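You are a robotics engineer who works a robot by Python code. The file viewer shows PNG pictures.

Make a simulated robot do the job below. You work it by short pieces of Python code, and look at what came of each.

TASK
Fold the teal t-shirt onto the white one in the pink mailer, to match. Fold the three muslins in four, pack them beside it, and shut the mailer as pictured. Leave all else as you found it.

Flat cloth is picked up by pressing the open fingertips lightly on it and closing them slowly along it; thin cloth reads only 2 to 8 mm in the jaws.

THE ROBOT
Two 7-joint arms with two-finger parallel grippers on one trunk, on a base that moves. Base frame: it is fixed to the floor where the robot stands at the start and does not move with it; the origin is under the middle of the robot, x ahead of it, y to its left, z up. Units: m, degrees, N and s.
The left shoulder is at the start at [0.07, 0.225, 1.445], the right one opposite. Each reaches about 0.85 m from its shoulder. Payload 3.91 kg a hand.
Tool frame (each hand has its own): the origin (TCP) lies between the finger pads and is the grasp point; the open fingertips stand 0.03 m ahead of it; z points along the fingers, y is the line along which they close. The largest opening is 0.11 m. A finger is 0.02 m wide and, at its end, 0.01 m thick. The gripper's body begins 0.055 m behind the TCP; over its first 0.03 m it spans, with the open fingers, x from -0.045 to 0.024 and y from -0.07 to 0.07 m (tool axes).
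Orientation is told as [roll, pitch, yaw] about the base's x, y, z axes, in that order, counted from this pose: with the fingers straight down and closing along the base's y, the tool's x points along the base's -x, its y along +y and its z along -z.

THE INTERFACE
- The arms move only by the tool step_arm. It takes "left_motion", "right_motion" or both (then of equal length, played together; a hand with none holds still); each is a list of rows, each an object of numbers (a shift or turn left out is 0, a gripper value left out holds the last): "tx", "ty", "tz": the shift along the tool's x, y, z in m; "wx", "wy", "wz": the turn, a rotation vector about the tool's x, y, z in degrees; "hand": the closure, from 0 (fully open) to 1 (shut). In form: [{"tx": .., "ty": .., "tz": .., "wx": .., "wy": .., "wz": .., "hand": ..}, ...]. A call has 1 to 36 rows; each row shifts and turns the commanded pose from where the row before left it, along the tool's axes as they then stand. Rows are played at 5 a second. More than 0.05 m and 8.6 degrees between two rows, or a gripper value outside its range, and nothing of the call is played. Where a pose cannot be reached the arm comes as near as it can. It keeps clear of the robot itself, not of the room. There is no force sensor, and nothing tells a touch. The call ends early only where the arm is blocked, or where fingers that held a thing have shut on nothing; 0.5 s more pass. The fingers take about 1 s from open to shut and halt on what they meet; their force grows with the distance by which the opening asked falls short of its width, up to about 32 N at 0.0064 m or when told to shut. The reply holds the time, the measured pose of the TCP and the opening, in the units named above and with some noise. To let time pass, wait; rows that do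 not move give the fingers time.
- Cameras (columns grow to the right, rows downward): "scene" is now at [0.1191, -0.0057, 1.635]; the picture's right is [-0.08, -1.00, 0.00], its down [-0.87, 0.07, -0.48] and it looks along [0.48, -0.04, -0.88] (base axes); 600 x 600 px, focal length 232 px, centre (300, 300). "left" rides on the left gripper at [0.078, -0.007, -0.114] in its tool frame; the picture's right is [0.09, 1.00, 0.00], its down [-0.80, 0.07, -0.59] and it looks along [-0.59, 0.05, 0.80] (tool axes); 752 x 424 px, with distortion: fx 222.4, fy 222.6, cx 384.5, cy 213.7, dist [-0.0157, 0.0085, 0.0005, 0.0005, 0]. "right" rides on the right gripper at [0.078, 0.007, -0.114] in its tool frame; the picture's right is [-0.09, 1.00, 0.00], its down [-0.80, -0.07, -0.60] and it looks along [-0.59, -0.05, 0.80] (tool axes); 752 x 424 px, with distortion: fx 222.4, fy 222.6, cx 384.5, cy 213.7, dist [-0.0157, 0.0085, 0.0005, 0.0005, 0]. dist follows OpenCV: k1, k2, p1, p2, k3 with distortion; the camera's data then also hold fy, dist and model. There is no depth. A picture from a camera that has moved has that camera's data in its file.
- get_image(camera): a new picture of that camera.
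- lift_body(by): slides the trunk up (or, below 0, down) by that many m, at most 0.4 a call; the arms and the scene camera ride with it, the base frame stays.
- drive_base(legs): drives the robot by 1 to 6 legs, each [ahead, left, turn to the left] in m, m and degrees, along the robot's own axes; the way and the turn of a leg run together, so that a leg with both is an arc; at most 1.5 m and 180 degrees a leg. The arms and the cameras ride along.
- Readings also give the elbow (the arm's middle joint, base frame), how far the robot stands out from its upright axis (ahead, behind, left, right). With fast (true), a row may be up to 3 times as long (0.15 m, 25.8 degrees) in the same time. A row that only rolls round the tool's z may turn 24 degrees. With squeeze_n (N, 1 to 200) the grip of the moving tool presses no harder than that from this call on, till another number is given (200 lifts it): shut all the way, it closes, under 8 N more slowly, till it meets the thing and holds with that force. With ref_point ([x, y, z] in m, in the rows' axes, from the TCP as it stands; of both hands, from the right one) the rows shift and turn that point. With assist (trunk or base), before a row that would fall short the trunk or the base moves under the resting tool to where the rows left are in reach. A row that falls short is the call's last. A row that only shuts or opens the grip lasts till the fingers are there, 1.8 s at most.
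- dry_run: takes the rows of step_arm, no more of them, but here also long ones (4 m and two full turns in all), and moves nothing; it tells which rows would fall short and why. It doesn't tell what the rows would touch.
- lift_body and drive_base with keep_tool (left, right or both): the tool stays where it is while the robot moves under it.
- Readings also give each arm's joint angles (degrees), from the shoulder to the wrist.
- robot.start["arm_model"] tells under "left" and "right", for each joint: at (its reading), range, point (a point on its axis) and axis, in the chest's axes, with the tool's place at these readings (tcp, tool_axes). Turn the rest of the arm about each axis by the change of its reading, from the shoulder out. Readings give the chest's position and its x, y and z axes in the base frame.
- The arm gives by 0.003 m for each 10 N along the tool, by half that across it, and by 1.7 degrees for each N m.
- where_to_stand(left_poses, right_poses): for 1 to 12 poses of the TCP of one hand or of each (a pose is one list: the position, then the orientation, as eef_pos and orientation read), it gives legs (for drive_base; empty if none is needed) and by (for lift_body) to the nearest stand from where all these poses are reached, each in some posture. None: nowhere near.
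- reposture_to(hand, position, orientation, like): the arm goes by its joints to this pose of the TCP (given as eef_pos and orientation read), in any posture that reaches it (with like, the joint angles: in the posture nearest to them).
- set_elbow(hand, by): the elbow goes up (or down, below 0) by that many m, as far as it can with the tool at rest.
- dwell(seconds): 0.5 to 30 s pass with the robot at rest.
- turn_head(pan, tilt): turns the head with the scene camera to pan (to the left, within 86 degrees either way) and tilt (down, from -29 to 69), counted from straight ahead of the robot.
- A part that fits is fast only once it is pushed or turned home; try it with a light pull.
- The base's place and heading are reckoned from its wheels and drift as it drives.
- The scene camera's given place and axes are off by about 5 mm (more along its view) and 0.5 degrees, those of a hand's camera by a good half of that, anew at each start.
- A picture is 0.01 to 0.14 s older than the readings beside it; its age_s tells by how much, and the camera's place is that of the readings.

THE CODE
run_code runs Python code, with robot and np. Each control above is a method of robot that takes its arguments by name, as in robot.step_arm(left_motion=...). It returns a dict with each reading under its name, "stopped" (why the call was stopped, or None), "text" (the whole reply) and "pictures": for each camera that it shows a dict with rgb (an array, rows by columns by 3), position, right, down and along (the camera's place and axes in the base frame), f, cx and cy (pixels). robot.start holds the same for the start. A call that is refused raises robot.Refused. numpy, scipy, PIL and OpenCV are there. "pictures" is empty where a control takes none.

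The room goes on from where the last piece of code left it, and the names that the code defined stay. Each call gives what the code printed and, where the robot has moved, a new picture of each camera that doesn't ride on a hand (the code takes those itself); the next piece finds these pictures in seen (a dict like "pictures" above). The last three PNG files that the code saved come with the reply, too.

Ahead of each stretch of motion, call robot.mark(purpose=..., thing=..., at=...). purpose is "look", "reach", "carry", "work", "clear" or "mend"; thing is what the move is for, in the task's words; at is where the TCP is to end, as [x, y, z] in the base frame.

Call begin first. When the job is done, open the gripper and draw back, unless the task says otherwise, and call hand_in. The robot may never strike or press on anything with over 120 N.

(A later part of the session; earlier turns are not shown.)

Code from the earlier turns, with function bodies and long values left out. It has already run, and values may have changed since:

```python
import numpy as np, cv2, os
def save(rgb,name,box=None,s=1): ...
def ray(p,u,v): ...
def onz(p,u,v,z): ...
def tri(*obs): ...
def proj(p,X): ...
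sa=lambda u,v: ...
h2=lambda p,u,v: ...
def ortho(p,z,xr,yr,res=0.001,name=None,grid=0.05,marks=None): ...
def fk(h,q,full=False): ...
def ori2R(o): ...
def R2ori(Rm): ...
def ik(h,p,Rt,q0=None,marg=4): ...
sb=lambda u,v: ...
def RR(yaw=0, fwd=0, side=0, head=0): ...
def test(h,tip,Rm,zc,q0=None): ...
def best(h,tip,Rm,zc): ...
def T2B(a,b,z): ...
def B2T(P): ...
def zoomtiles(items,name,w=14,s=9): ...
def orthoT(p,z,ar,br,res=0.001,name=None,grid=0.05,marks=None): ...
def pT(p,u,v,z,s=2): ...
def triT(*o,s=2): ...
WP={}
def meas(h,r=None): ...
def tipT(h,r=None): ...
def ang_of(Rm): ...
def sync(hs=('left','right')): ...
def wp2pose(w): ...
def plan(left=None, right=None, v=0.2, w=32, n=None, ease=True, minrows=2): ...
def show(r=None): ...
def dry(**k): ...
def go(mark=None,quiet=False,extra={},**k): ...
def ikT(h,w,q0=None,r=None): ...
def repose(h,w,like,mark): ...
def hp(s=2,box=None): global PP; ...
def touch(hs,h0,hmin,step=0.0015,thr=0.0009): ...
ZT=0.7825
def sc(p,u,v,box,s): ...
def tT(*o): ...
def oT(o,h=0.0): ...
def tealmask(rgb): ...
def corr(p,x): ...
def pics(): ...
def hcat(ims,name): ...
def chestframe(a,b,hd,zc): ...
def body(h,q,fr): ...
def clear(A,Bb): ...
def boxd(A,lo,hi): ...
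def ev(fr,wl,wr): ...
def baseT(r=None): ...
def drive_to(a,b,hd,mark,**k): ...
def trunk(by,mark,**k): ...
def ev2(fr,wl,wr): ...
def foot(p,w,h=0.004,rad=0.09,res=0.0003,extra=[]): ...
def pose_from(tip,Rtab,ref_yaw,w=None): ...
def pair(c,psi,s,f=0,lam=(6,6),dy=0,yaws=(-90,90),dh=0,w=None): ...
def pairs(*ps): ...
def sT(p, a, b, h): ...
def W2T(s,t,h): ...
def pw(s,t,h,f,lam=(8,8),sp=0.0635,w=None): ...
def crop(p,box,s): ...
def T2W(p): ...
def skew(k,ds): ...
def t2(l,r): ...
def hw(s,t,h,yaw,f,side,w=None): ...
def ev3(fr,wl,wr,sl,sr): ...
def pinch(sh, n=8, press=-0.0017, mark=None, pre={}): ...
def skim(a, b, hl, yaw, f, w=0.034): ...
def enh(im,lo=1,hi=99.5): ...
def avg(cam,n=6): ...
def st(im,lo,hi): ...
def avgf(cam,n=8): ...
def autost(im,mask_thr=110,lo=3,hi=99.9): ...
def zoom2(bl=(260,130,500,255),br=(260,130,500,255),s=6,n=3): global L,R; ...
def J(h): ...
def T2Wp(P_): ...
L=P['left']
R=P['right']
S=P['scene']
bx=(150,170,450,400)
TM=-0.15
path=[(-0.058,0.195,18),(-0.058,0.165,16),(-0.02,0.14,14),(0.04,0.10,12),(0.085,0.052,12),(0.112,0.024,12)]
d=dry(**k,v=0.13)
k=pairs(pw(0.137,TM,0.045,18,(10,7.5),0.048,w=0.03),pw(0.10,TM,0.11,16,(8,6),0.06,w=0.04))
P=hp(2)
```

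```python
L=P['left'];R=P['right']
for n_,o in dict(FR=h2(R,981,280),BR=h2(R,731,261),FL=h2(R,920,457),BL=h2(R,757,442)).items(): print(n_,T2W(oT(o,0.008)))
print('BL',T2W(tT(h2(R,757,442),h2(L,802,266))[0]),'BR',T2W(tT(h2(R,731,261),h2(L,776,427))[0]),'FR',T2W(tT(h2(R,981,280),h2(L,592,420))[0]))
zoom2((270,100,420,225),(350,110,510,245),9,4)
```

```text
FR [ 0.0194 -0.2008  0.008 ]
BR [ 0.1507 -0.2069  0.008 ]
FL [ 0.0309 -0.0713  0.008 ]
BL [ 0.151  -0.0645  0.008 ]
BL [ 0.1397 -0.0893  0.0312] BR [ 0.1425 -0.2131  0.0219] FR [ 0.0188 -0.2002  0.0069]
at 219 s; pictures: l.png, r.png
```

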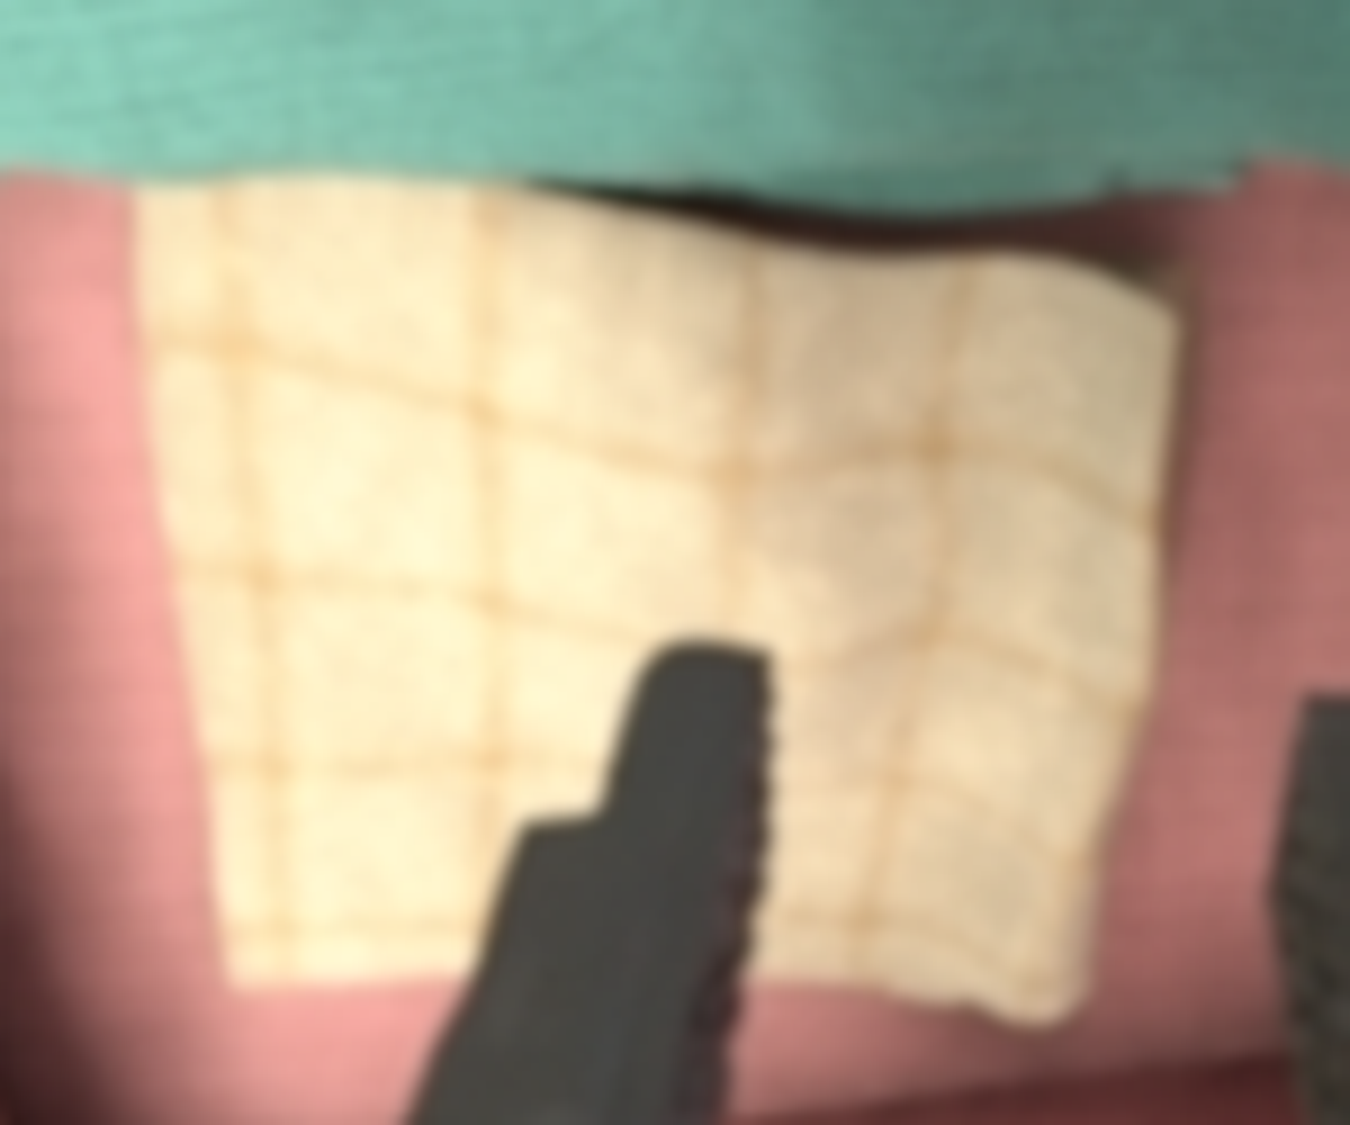

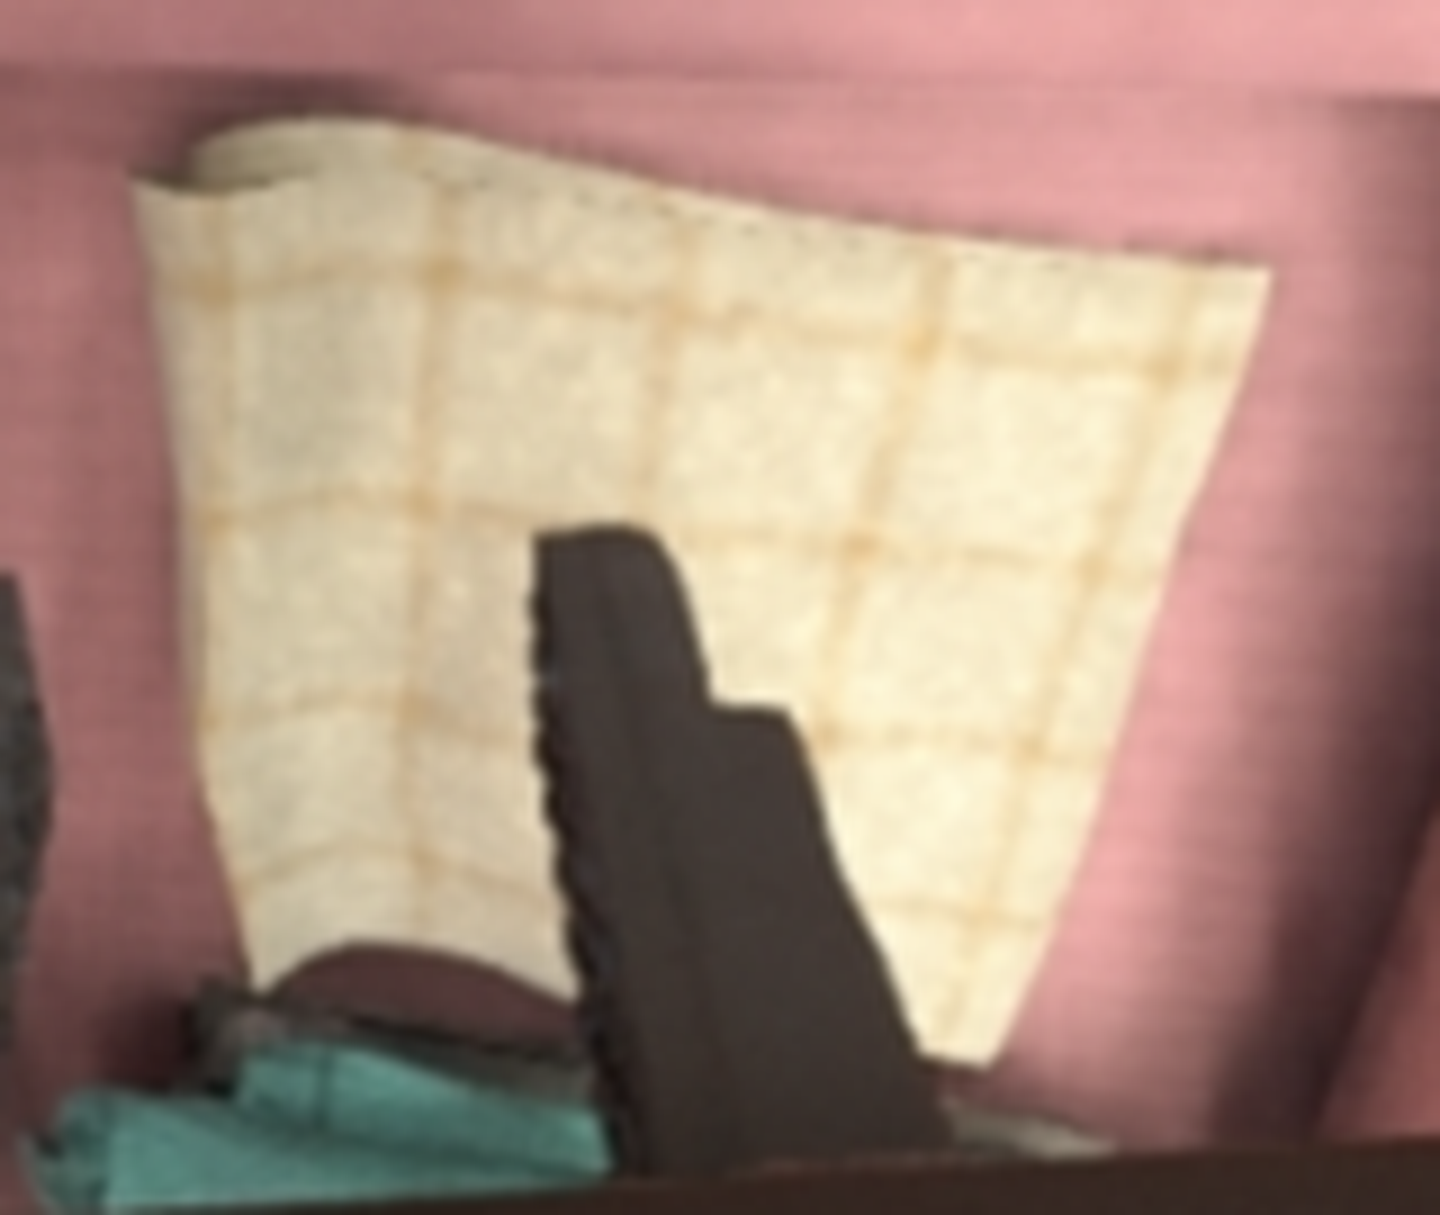

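```python
bl=(270,100,420,225); br=(350,110,510,245)
pts={'A1':((240,345),(975,915)),'A4':((935,445),(420,855)),'A5':((1155,520),(240,885)),'B1':((262,580),(1030,750)),'B2':((490,600),(825,738)),'B4':((935,635),(410,708)),'B5':((1130,712),(205,720)),
'C1':((275,765),(1095,570)),'C2':((495,760),(860,545)),'C4':((900,780),(425,505)),'C5':((1070,860),(210,520)),'D1':((285,935),(1170,365)),'D4':((870,915),(445,275)),'D5':((1040,965),(215,290))}
for n_,(l_,r_) in pts.items():
    x,e=tT(sc(L,*l_,bl,9),sc(R,*r_,br,9)); print(n_,T2W(x),e)
```

```text
A1 [ 0.0367 -0.102   0.0079] [0.0007, 0.0007]
A4 [ 0.1155 -0.1123  0.0196] [0.0016, 0.0016]
A5 [ 0.1391 -0.1156  0.0341] [0.0013, 0.0013]
B1 [ 0.0338 -0.1324  0.0076] [0.0005, 0.0005]
B2 [ 0.0605 -0.1345  0.012 ] [0.0006, 0.0006]
B4 [ 0.1162 -0.1392  0.0199] [0.0009, 0.0009]
B5 [ 0.1404 -0.1444  0.0333] [0.0017, 0.0017]
C1 [ 0.0305 -0.1607  0.007 ] [0.0002, 0.0002]
C2 [ 0.0589 -0.1624  0.0077] [0.0006, 0.0006]
C4 [ 0.1142 -0.1675  0.0135] [0.0008, 0.0008]
C5 [ 0.1371 -0.173   0.0288] [0.0022, 0.0022]
D1 [ 0.027  -0.1893  0.0082] [0.0002, 0.0002]
D4 [ 0.1116 -0.197   0.0086] [0.0006, 0.0006]
D5 [ 0.1364 -0.2001  0.0211] [0.0013, 0.0013]
at 219 s; pictures: none, as the robot has not moved
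```

```python
def RB(x,y,h,base=None):
    a,b,hd=base if base is not None else baseT(); c,s=np.cos(np.radians(hd)),np.sin(np.radians(hd)); return np.array([a+x*c-y*s,b+x*s+y*c,h])
hd=baseT()[2]
wl=pose_from(RB(0.44,0.21,0.16),RR(-60,15,0,hd),-60+hd,0.04); wr=pose_from(RB(0.43,-0.2,0.16),RR(90,15,0,hd),90+hd,0.04)
k=dict(left=wl,right=wr); d=dry(**k,v=0.25,w=40)
if 'every row' in d['text']:
    go(**k,v=0.25,w=40,mark=('clear','cream muslin'))
    drive_to(-0.25,0.63,0,('reach','yellow muslin','left'))
    P=hp(2); save(P['scene']['rgb'],'s.png',None,2)
```

```text
rows 6 every row is in reach
L tip [0.0476 0.116  0.1602] cmd [0.0472 0.1165 0.16  ] ang [-65.7  14.8  -1.5] w 0.0413 q [ 103   56 -113  124  -70  -15   96]
R tip [-0.0045 -0.2915  0.1596] cmd [-0.0049 -0.2903  0.16  ] ang [84.6 14.7 -1.3] w 0.0382 q [ 103   55 -114  126  -70  -15   68]
t 220.8 chest [0.034, -0.087, 1.2678] stopped None
base [-0.247  0.616 -1.5  ]
L tip [0.1975 0.8169 0.1596] cmd [0.1975 0.8169 0.1596] ang [-61.1  14.9  -0.4] w 0.0413 q [ 103   56 -113  124  -70  -15   96]
R tip [0.1789 0.4065 0.1599] cmd [0.1789 0.4065 0.1599] ang [89.1 14.8 -0.2] w 0.0382 q [ 103   55 -114  126  -70  -15   68]
t 224.6 chest [0.1322, 0.5909, 1.2678] stopped None
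at 225 s; pictures: scene, l.png, r.png, s.png
```

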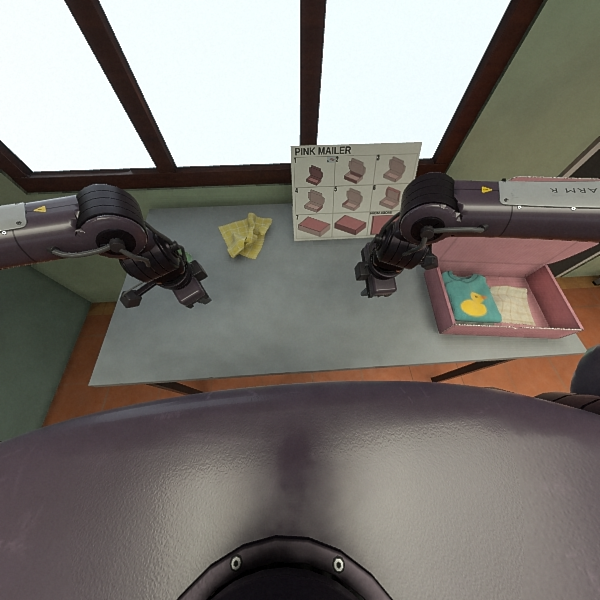

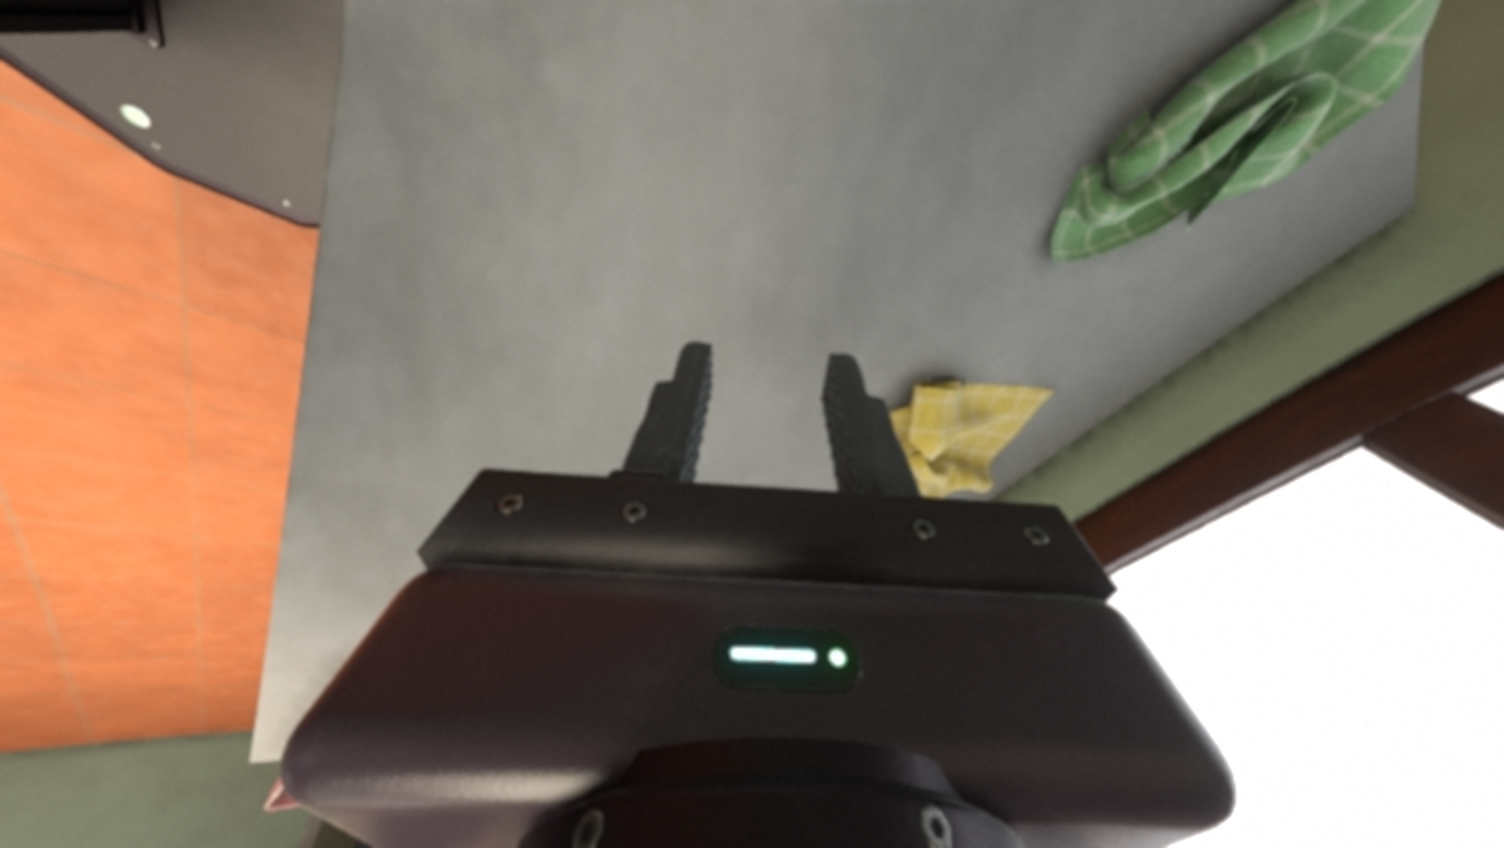

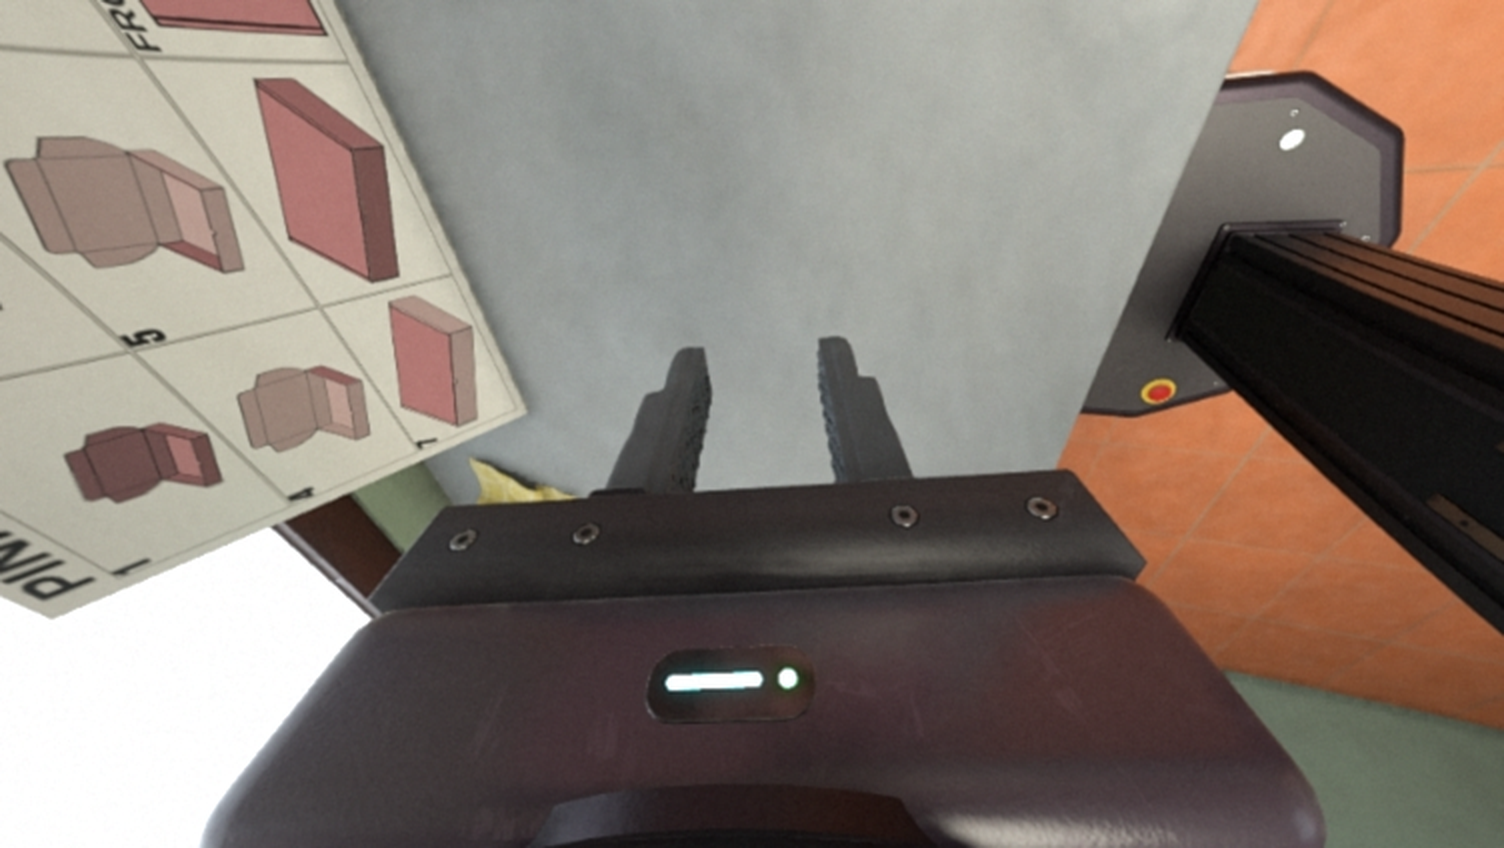

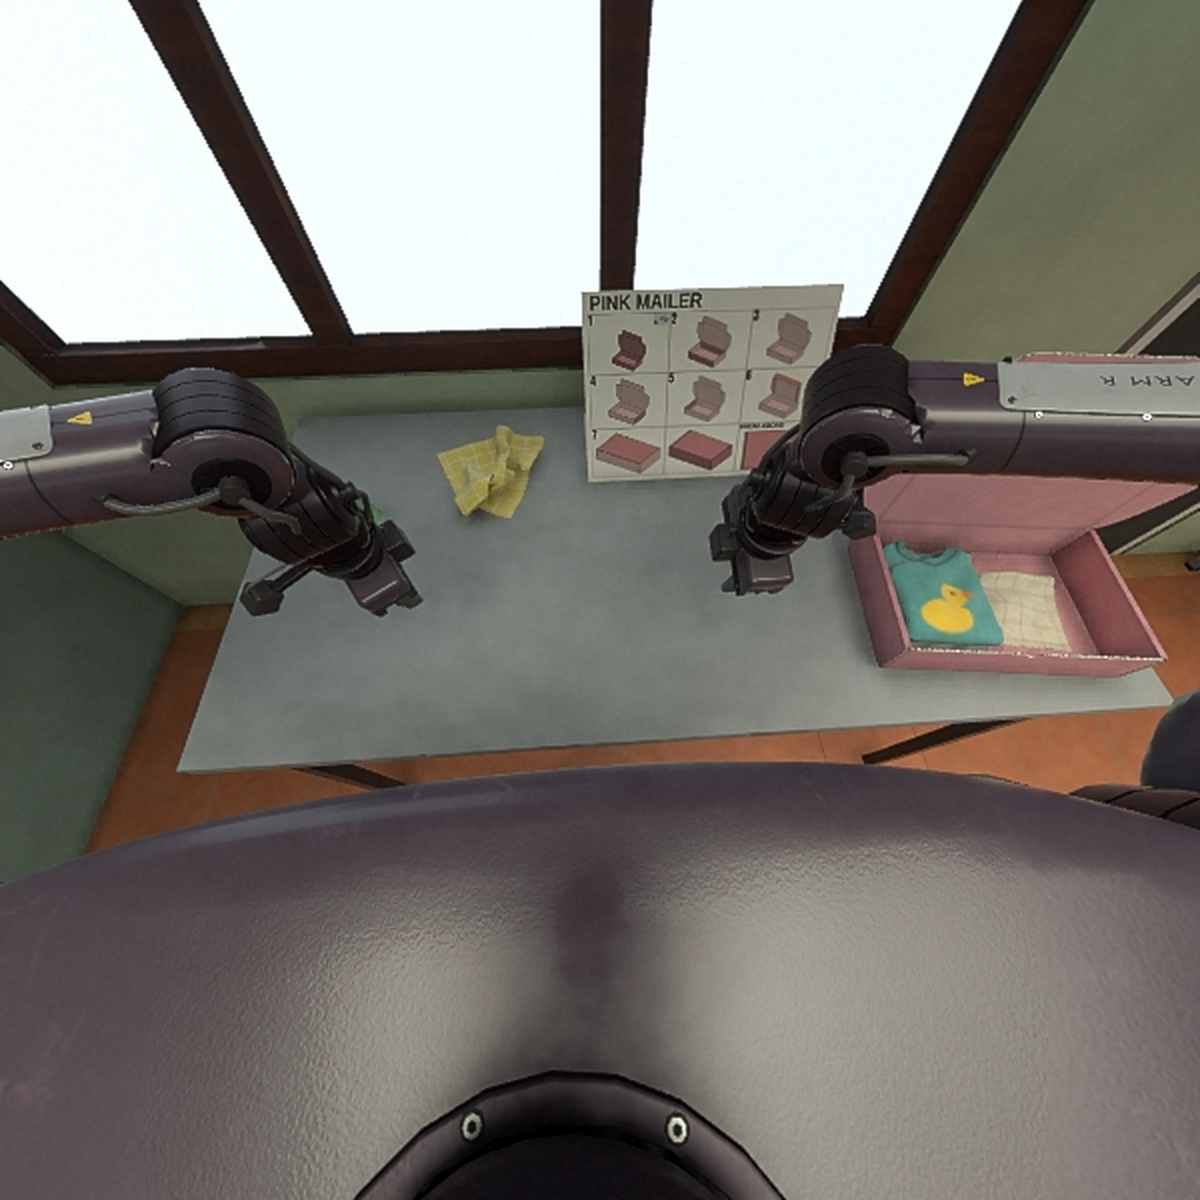

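```python
L=avgf('left',4);R=avgf('right',4)
Ss=[pics()['scene'] for i in range(6)]; S=dict(Ss[-1]); S['rgb']=np.mean([s['rgb'].astype(float) for s in Ss],0).round().astype(np.uint8)
SHEET_R=R; L_green=L
a1=orthoT(S,ZT+0.003,(0.38,0.74),(0.64,0.98),0.0005,None,0.05)
a2=orthoT(L,ZT+0.003,(0.38,0.74),(0.64,0.98),0.0005,None,0.05)
hcat([a1,a2],'o.png')
save(L['rgb'],'l.png',(510,0,730,145),7)
print('left wall',oT(h2(S,186,606),-ZT),oT(h2(S,88,850),-ZT),'leg foot',oT(h2(S,400,785),-ZT),'table corner',oT(h2(S,177,770),0),oT(h2(S,300,417),0))
```

```text
left wall [ 0.7826  1.9487 -0.7825] [ 0.0315  1.9754 -0.7825] leg foot [ 0.111   1.1532 -0.7825] table corner [0.0356 1.1614 0.    ] [0.7286 1.1351 0.    ]
at 225 s; pictures: o.png, l.png
```

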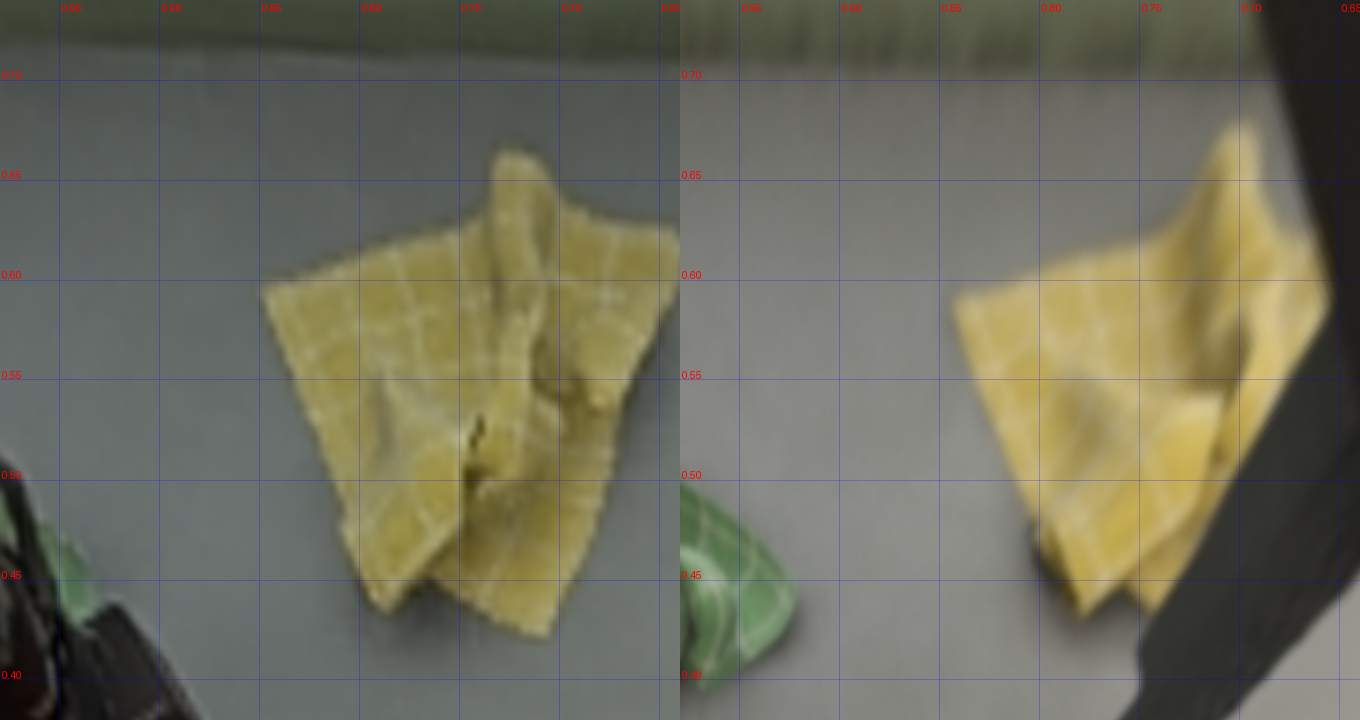

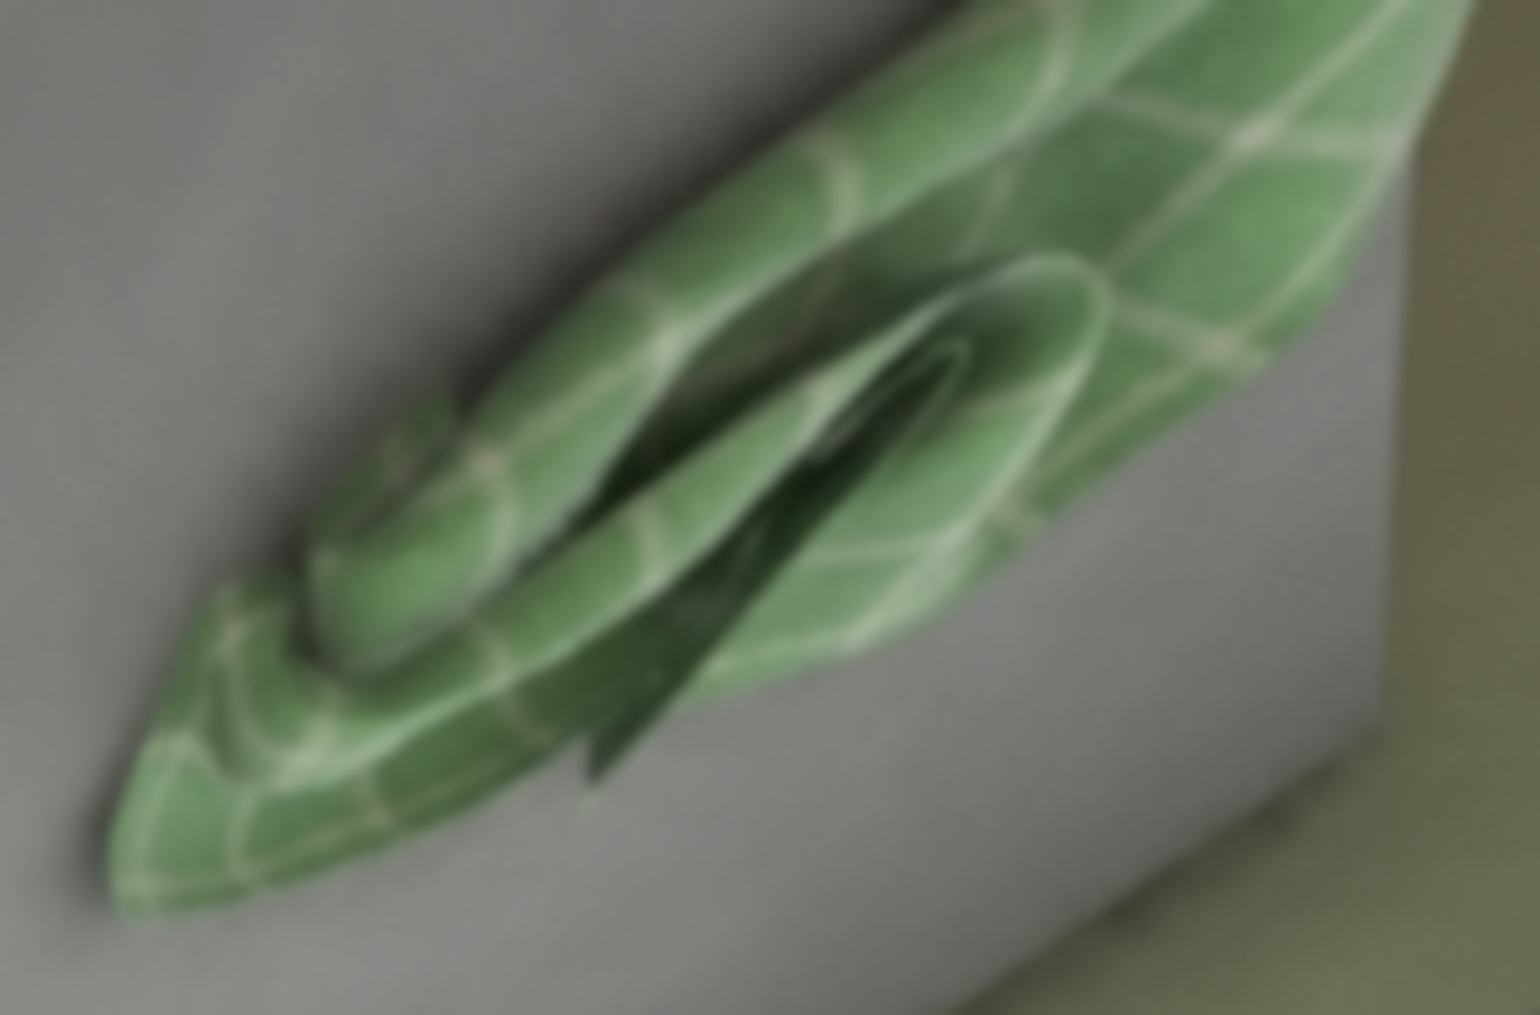

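```python
for tl in (15,20,25,30):
    w=pose_from((0.443,0.7286,0),RR(0,tl,0,-22),-22,0.036)
    for zc in (1.268,1.2):
        q,e=ikT('left',w,J('left'),chestframe(*baseT(),zc)); print(tl,zc,round(e,1),q.round())
w=pose_from((0.425,0.735,0.06),RR(0,24,0,-22),-22,0.036)
k=dict(left=w); d=dry(**k,v=0.22,w=40)
```

```text
15 1.268 0.0 [  74.    2. -116.   23.  -49.   14.  103.]
15 1.2 0.0 [  83.   11. -111.   41.  -55.    9.  106.]
20 1.268 0.0 [  73.   11. -106.   38.  -45.    2.  100.]
20 1.2 0.0 [  82.   17. -107.   51.  -51.    1.  106.]
25 1.268 0.0 [  72.   18. -103.   47.  -40.   -5.  100.]
25 1.2 0.0 [  81.   23. -106.   59.  -45.   -4.  107.]
30 1.268 0.0 [  71.   22. -104.   54.  -33.   -8.  100.]
30 1.2 0.0 [  80.   27. -106.   65.  -39.   -9.  107.]
rows 7 every row is in reach
at 225 s; pictures: scene
```

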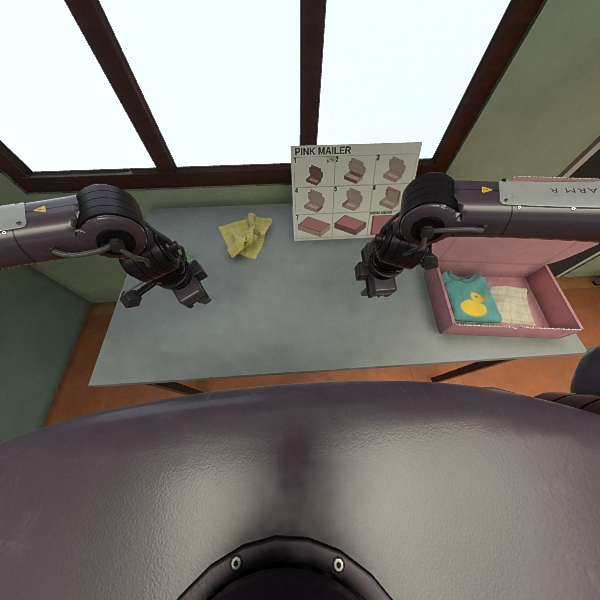

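```python
w=pose_from((0.42,0.737,0.055),RR(0,20,0,-22),-22,0.036)
go(left=w,v=0.22,w=40,mark=('reach','yellow muslin'))
L=avgf('left',3); save(L['rgb'],'l.png',(180,60,590,270),4)
orthoT(L,ZT+0.002,(0.38,0.62),(0.62,0.86),0.00025,'o.png',0.02)
```

```text
L tip [0.4198 0.7351 0.0555] cmd [0.42  0.737 0.055] ang [-21.   18.4  -7.2] w 0.0351 q [  81   24 -106   62  -50   -5  108]
R tip [0.1787 0.4044 0.1596] cmd [0.1789 0.4065 0.1599] ang [89.1 14.9 -0.1] w 0.0382 q [ 103   55 -114  126  -70  -15   68]
t 226.4 chest [0.133, 0.5883, 1.2681] stopped None
at 226 s; pictures: scene, l.png, o.png
```

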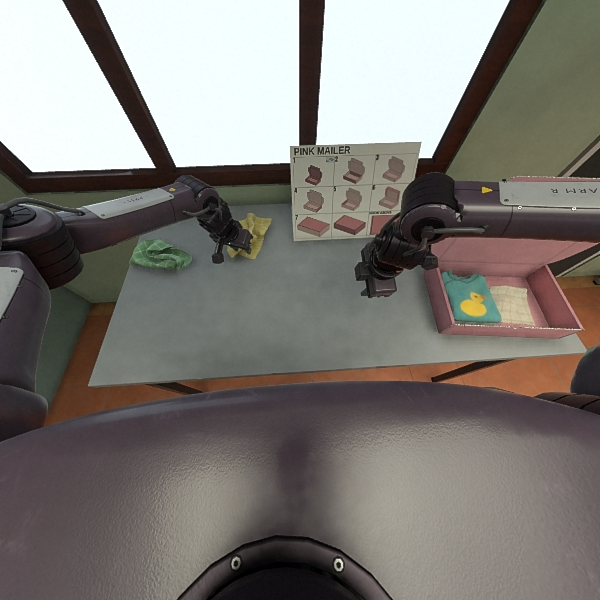

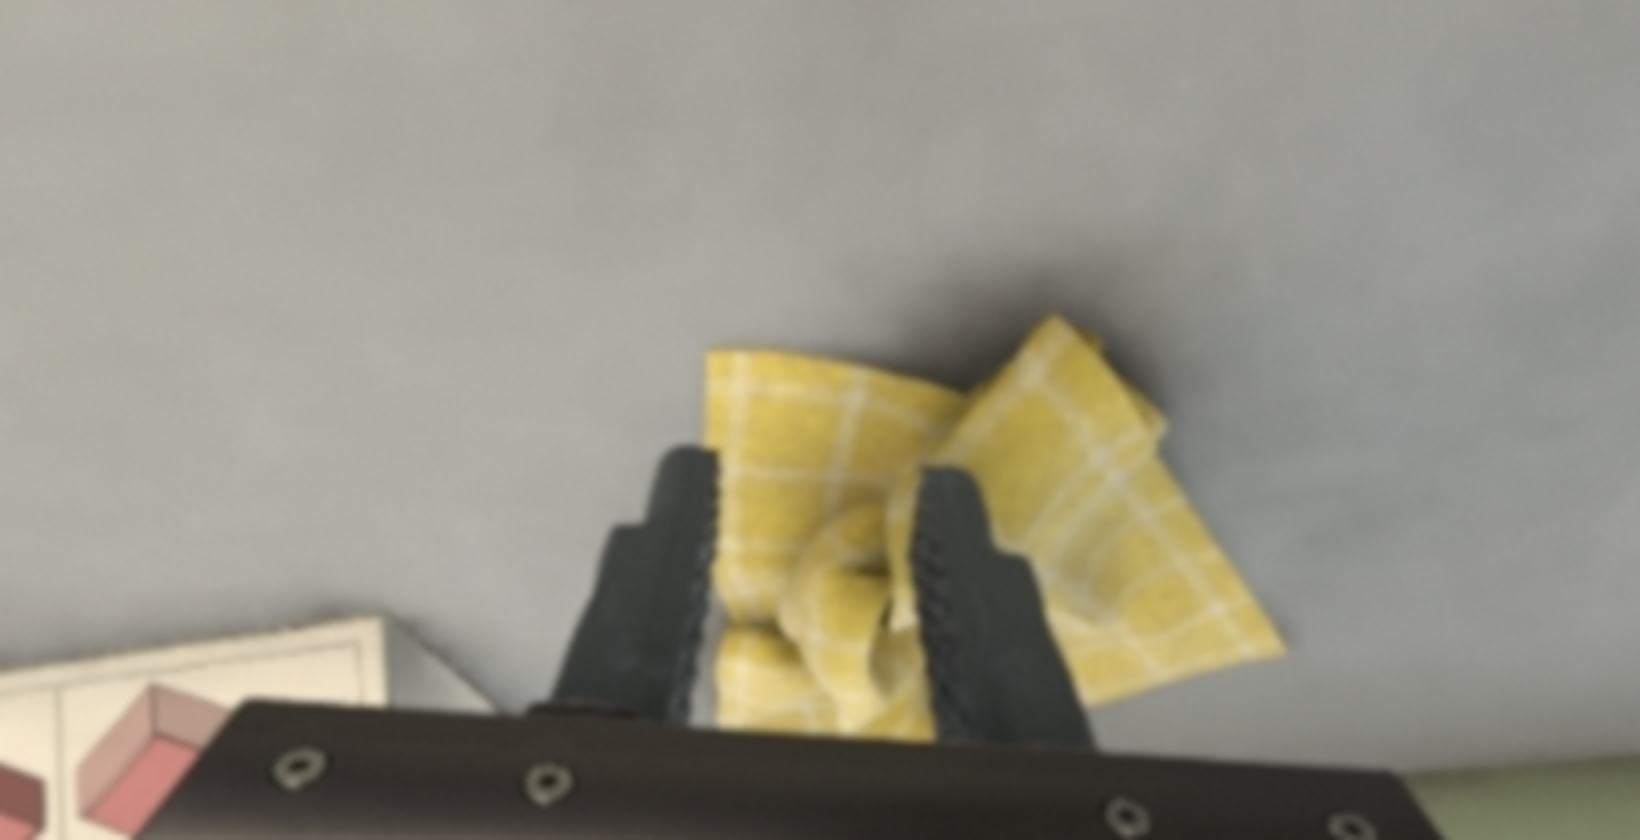

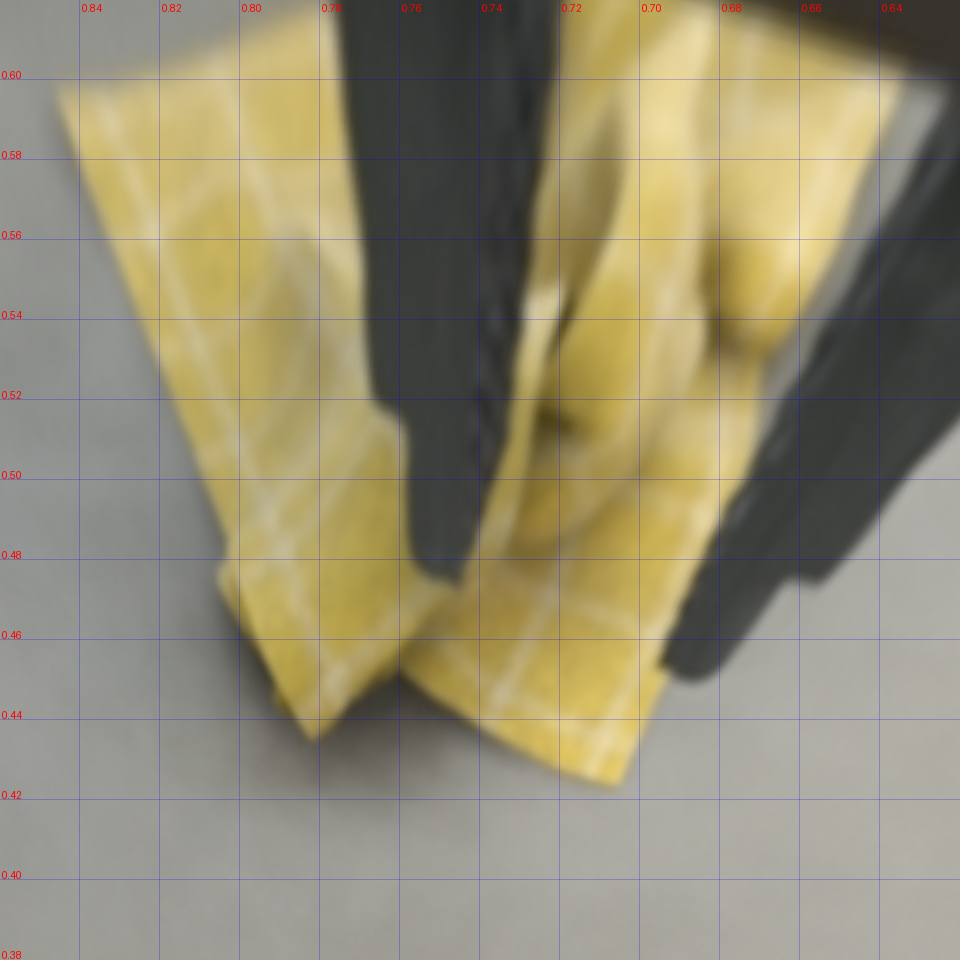

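```python
sync()
C0=np.array([0.4235,0.705]); u=np.array([np.cos(np.radians(-23)),np.sin(np.radians(-23))]); v=np.array([-u[1],u[0]])
def cw(uu,vv,h,w=0.032,tl=20): 
    p=C0+uu*u+vv*v; return pose_from((p[0],p[1],h),RR(0,tl,0,-23),-23,w)
k=dict(left=[cw(0.0,0.018,0.03),cw(0.011,0.018,0.014),cw(0.015,0.029,0.006)])
d=dry(**k,v=0.08)
if 'every row' in d['text']:
    go(**k,v=0.08,mark=('reach','yellow muslin'))
    L=avgf('left',3); save(L['rgb'],'l.png',(260,100,520,255),5)
```

```text
rows 6 every row is in reach
L tip [0.4496 0.7277 0.0058] cmd [0.4486 0.7258 0.006 ] ang [-21.7  18.8  -8. ] w 0.0324 q [  75   13 -108   41  -45    2  101]
R tip [0.179  0.4043 0.1595] cmd [0.1787 0.4044 0.1596] ang [89.1 14.8 -0.1] w 0.0382 q [ 103   55 -114  126  -70  -15   68]
t 228.8 chest [0.1331, 0.5883, 1.2681] stopped None
at 229 s; pictures: scene, l.png
```

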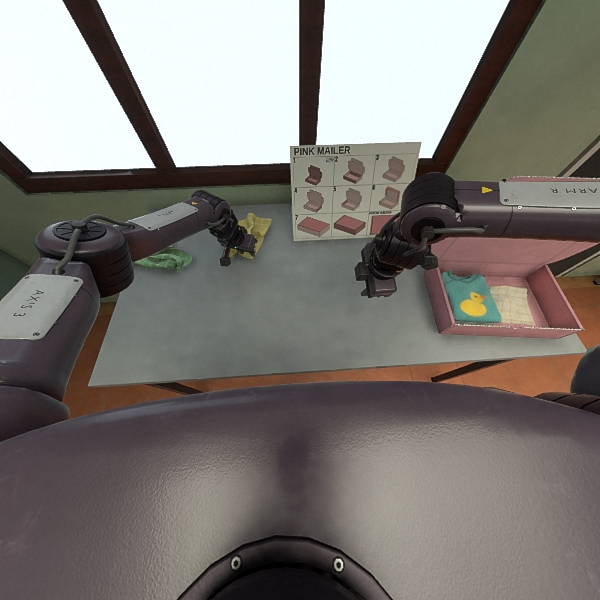

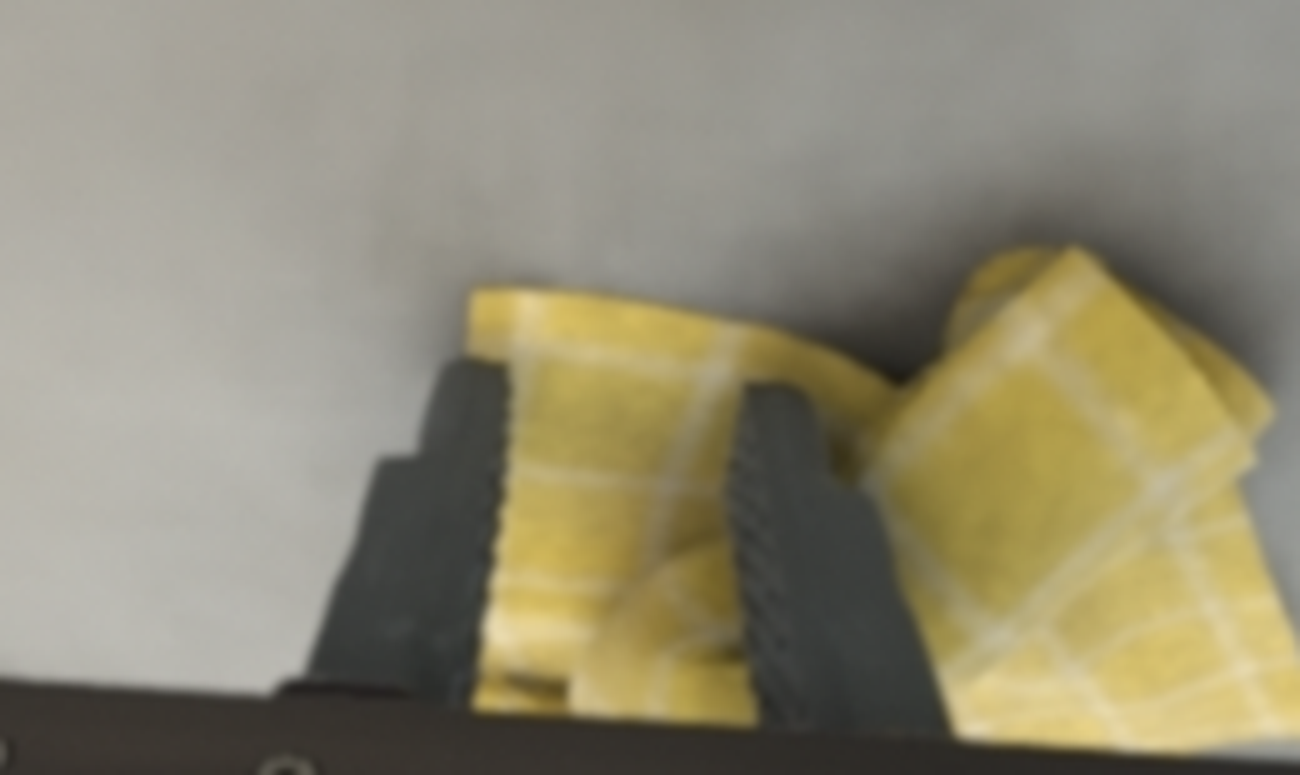

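```python
go(left=cw(0.015,0.033,-0.0015),v=0.04,mark=('reach','yellow muslin'))
g=tipT('left')[2]-WP['left'][2]; print('give',g)
L=avgf('left',2); save(L['rgb'],'a.png',(260,100,520,255),4)
if g>0.0015:
    go(left=[None]*6+[0.0],n=4,ease=False)
    L=avgf('left',2); save(L['rgb'],'l.png',(260,100,520,255),4)
```

```text
L tip [0.4513 0.7295 0.0027] cmd [ 0.4502  0.7295 -0.0015] ang [-21.7  19.   -8.1] w 0.032 q [  74   12 -108   39  -44    3  100]
R tip [0.1783 0.4041 0.1598] cmd [0.1787 0.4044 0.1596] ang [89.1 14.9 -0.1] w 0.0382 q [ 103   55 -114  126  -70  -15   68]
t 229.6 chest [0.1321, 0.5879, 1.2683] stopped None
give 0.004218385011681423
L tip [0.4526 0.7309 0.0029] cmd [ 0.4502  0.7295 -0.0015] ang [-21.6  19.2  -8. ] w 0.0 q [  74   13 -108   39  -44    2  100]
R tip [0.1786 0.4043 0.1597] cmd [0.1787 0.4044 0.1596] ang [89.1 14.9 -0.1] w 0.0382 q [ 103   55 -114  126  -70  -15   68]
t 232.3 chest [0.1322, 0.5881, 1.2682] stopped None
at 232 s; pictures: scene, a.png, l.png
```

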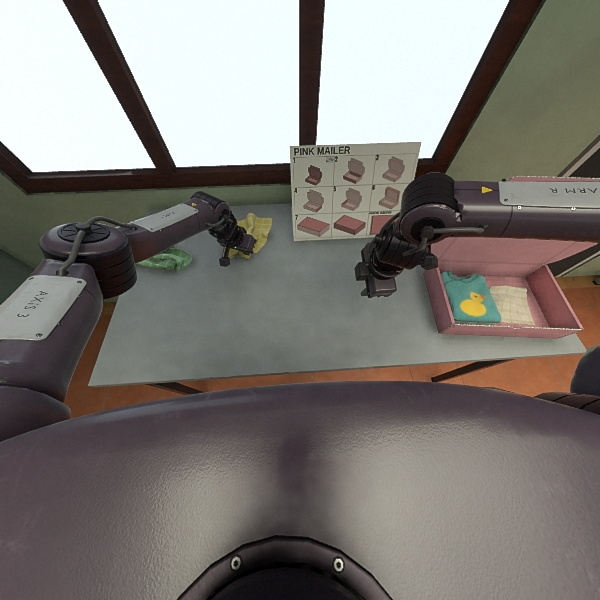

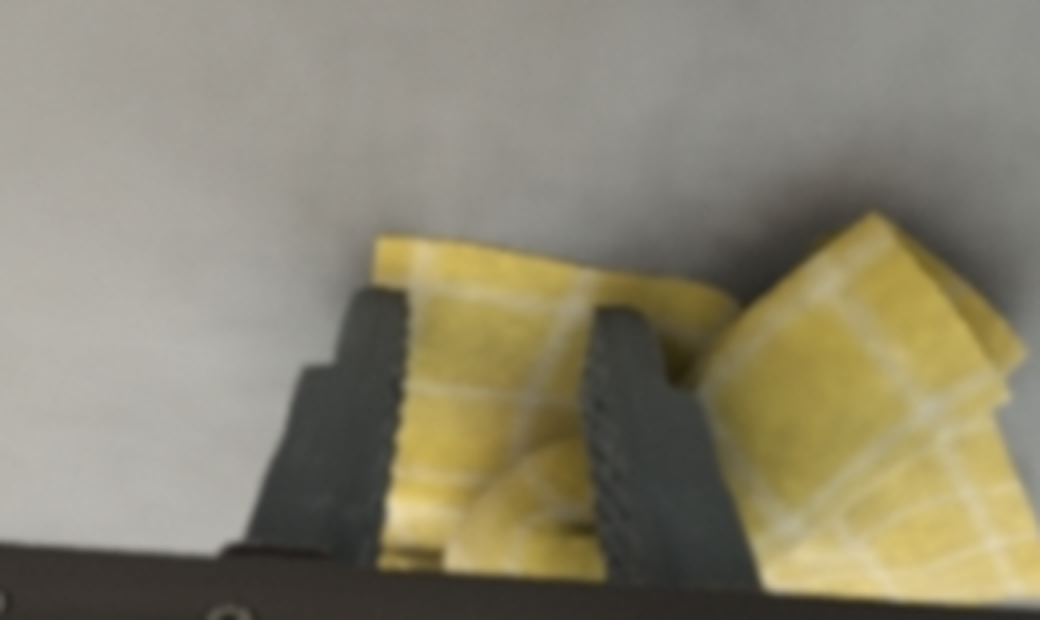

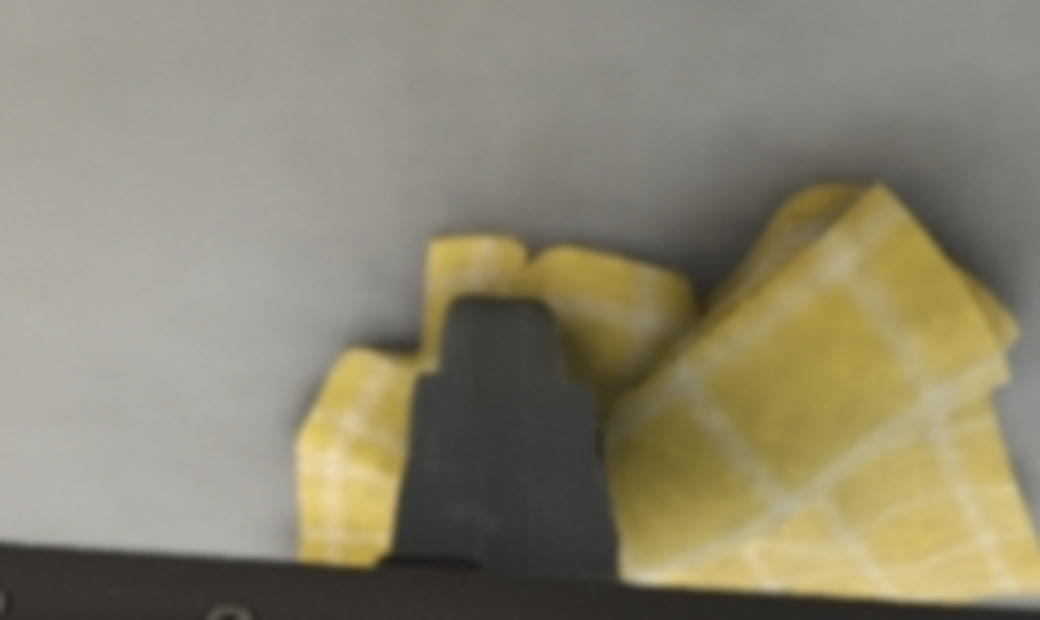

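```python
w0=WP['left'].copy()
k=dict(left=[[0.425,0.734,0.0002],[0.30,0.765,0.0],[0.15,0.80,0.0]])
d=dry(**k,v=0.13)
if 'every row' in d['text']:
    go(**k,v=0.13,mark=('carry','yellow muslin'))
    P=hp(2); L=P['left']; S=P['scene']
    orthoT(S,ZT+0.003,(0.08,0.52),(0.52,0.96),0.0005,'o.png',0.05)
```

```text
rows 13 every row is in reach
L tip [0.1528 0.7998 0.0028] cmd [0.15 0.8  0.  ] ang [-21.4  19.5  -8.2] w 0.0 q [  72   61 -117  118  -32  -35  107]
R tip [0.1787 0.4047 0.1597] cmd [0.1787 0.4044 0.1596] ang [89.1 14.9 -0.1] w 0.0382 q [ 103   55 -114  126  -70  -15   68]
t 235.3 chest [0.1313, 0.5885, 1.2675] stopped None
at 235 s; pictures: scene, l.png, r.png, o.png
```

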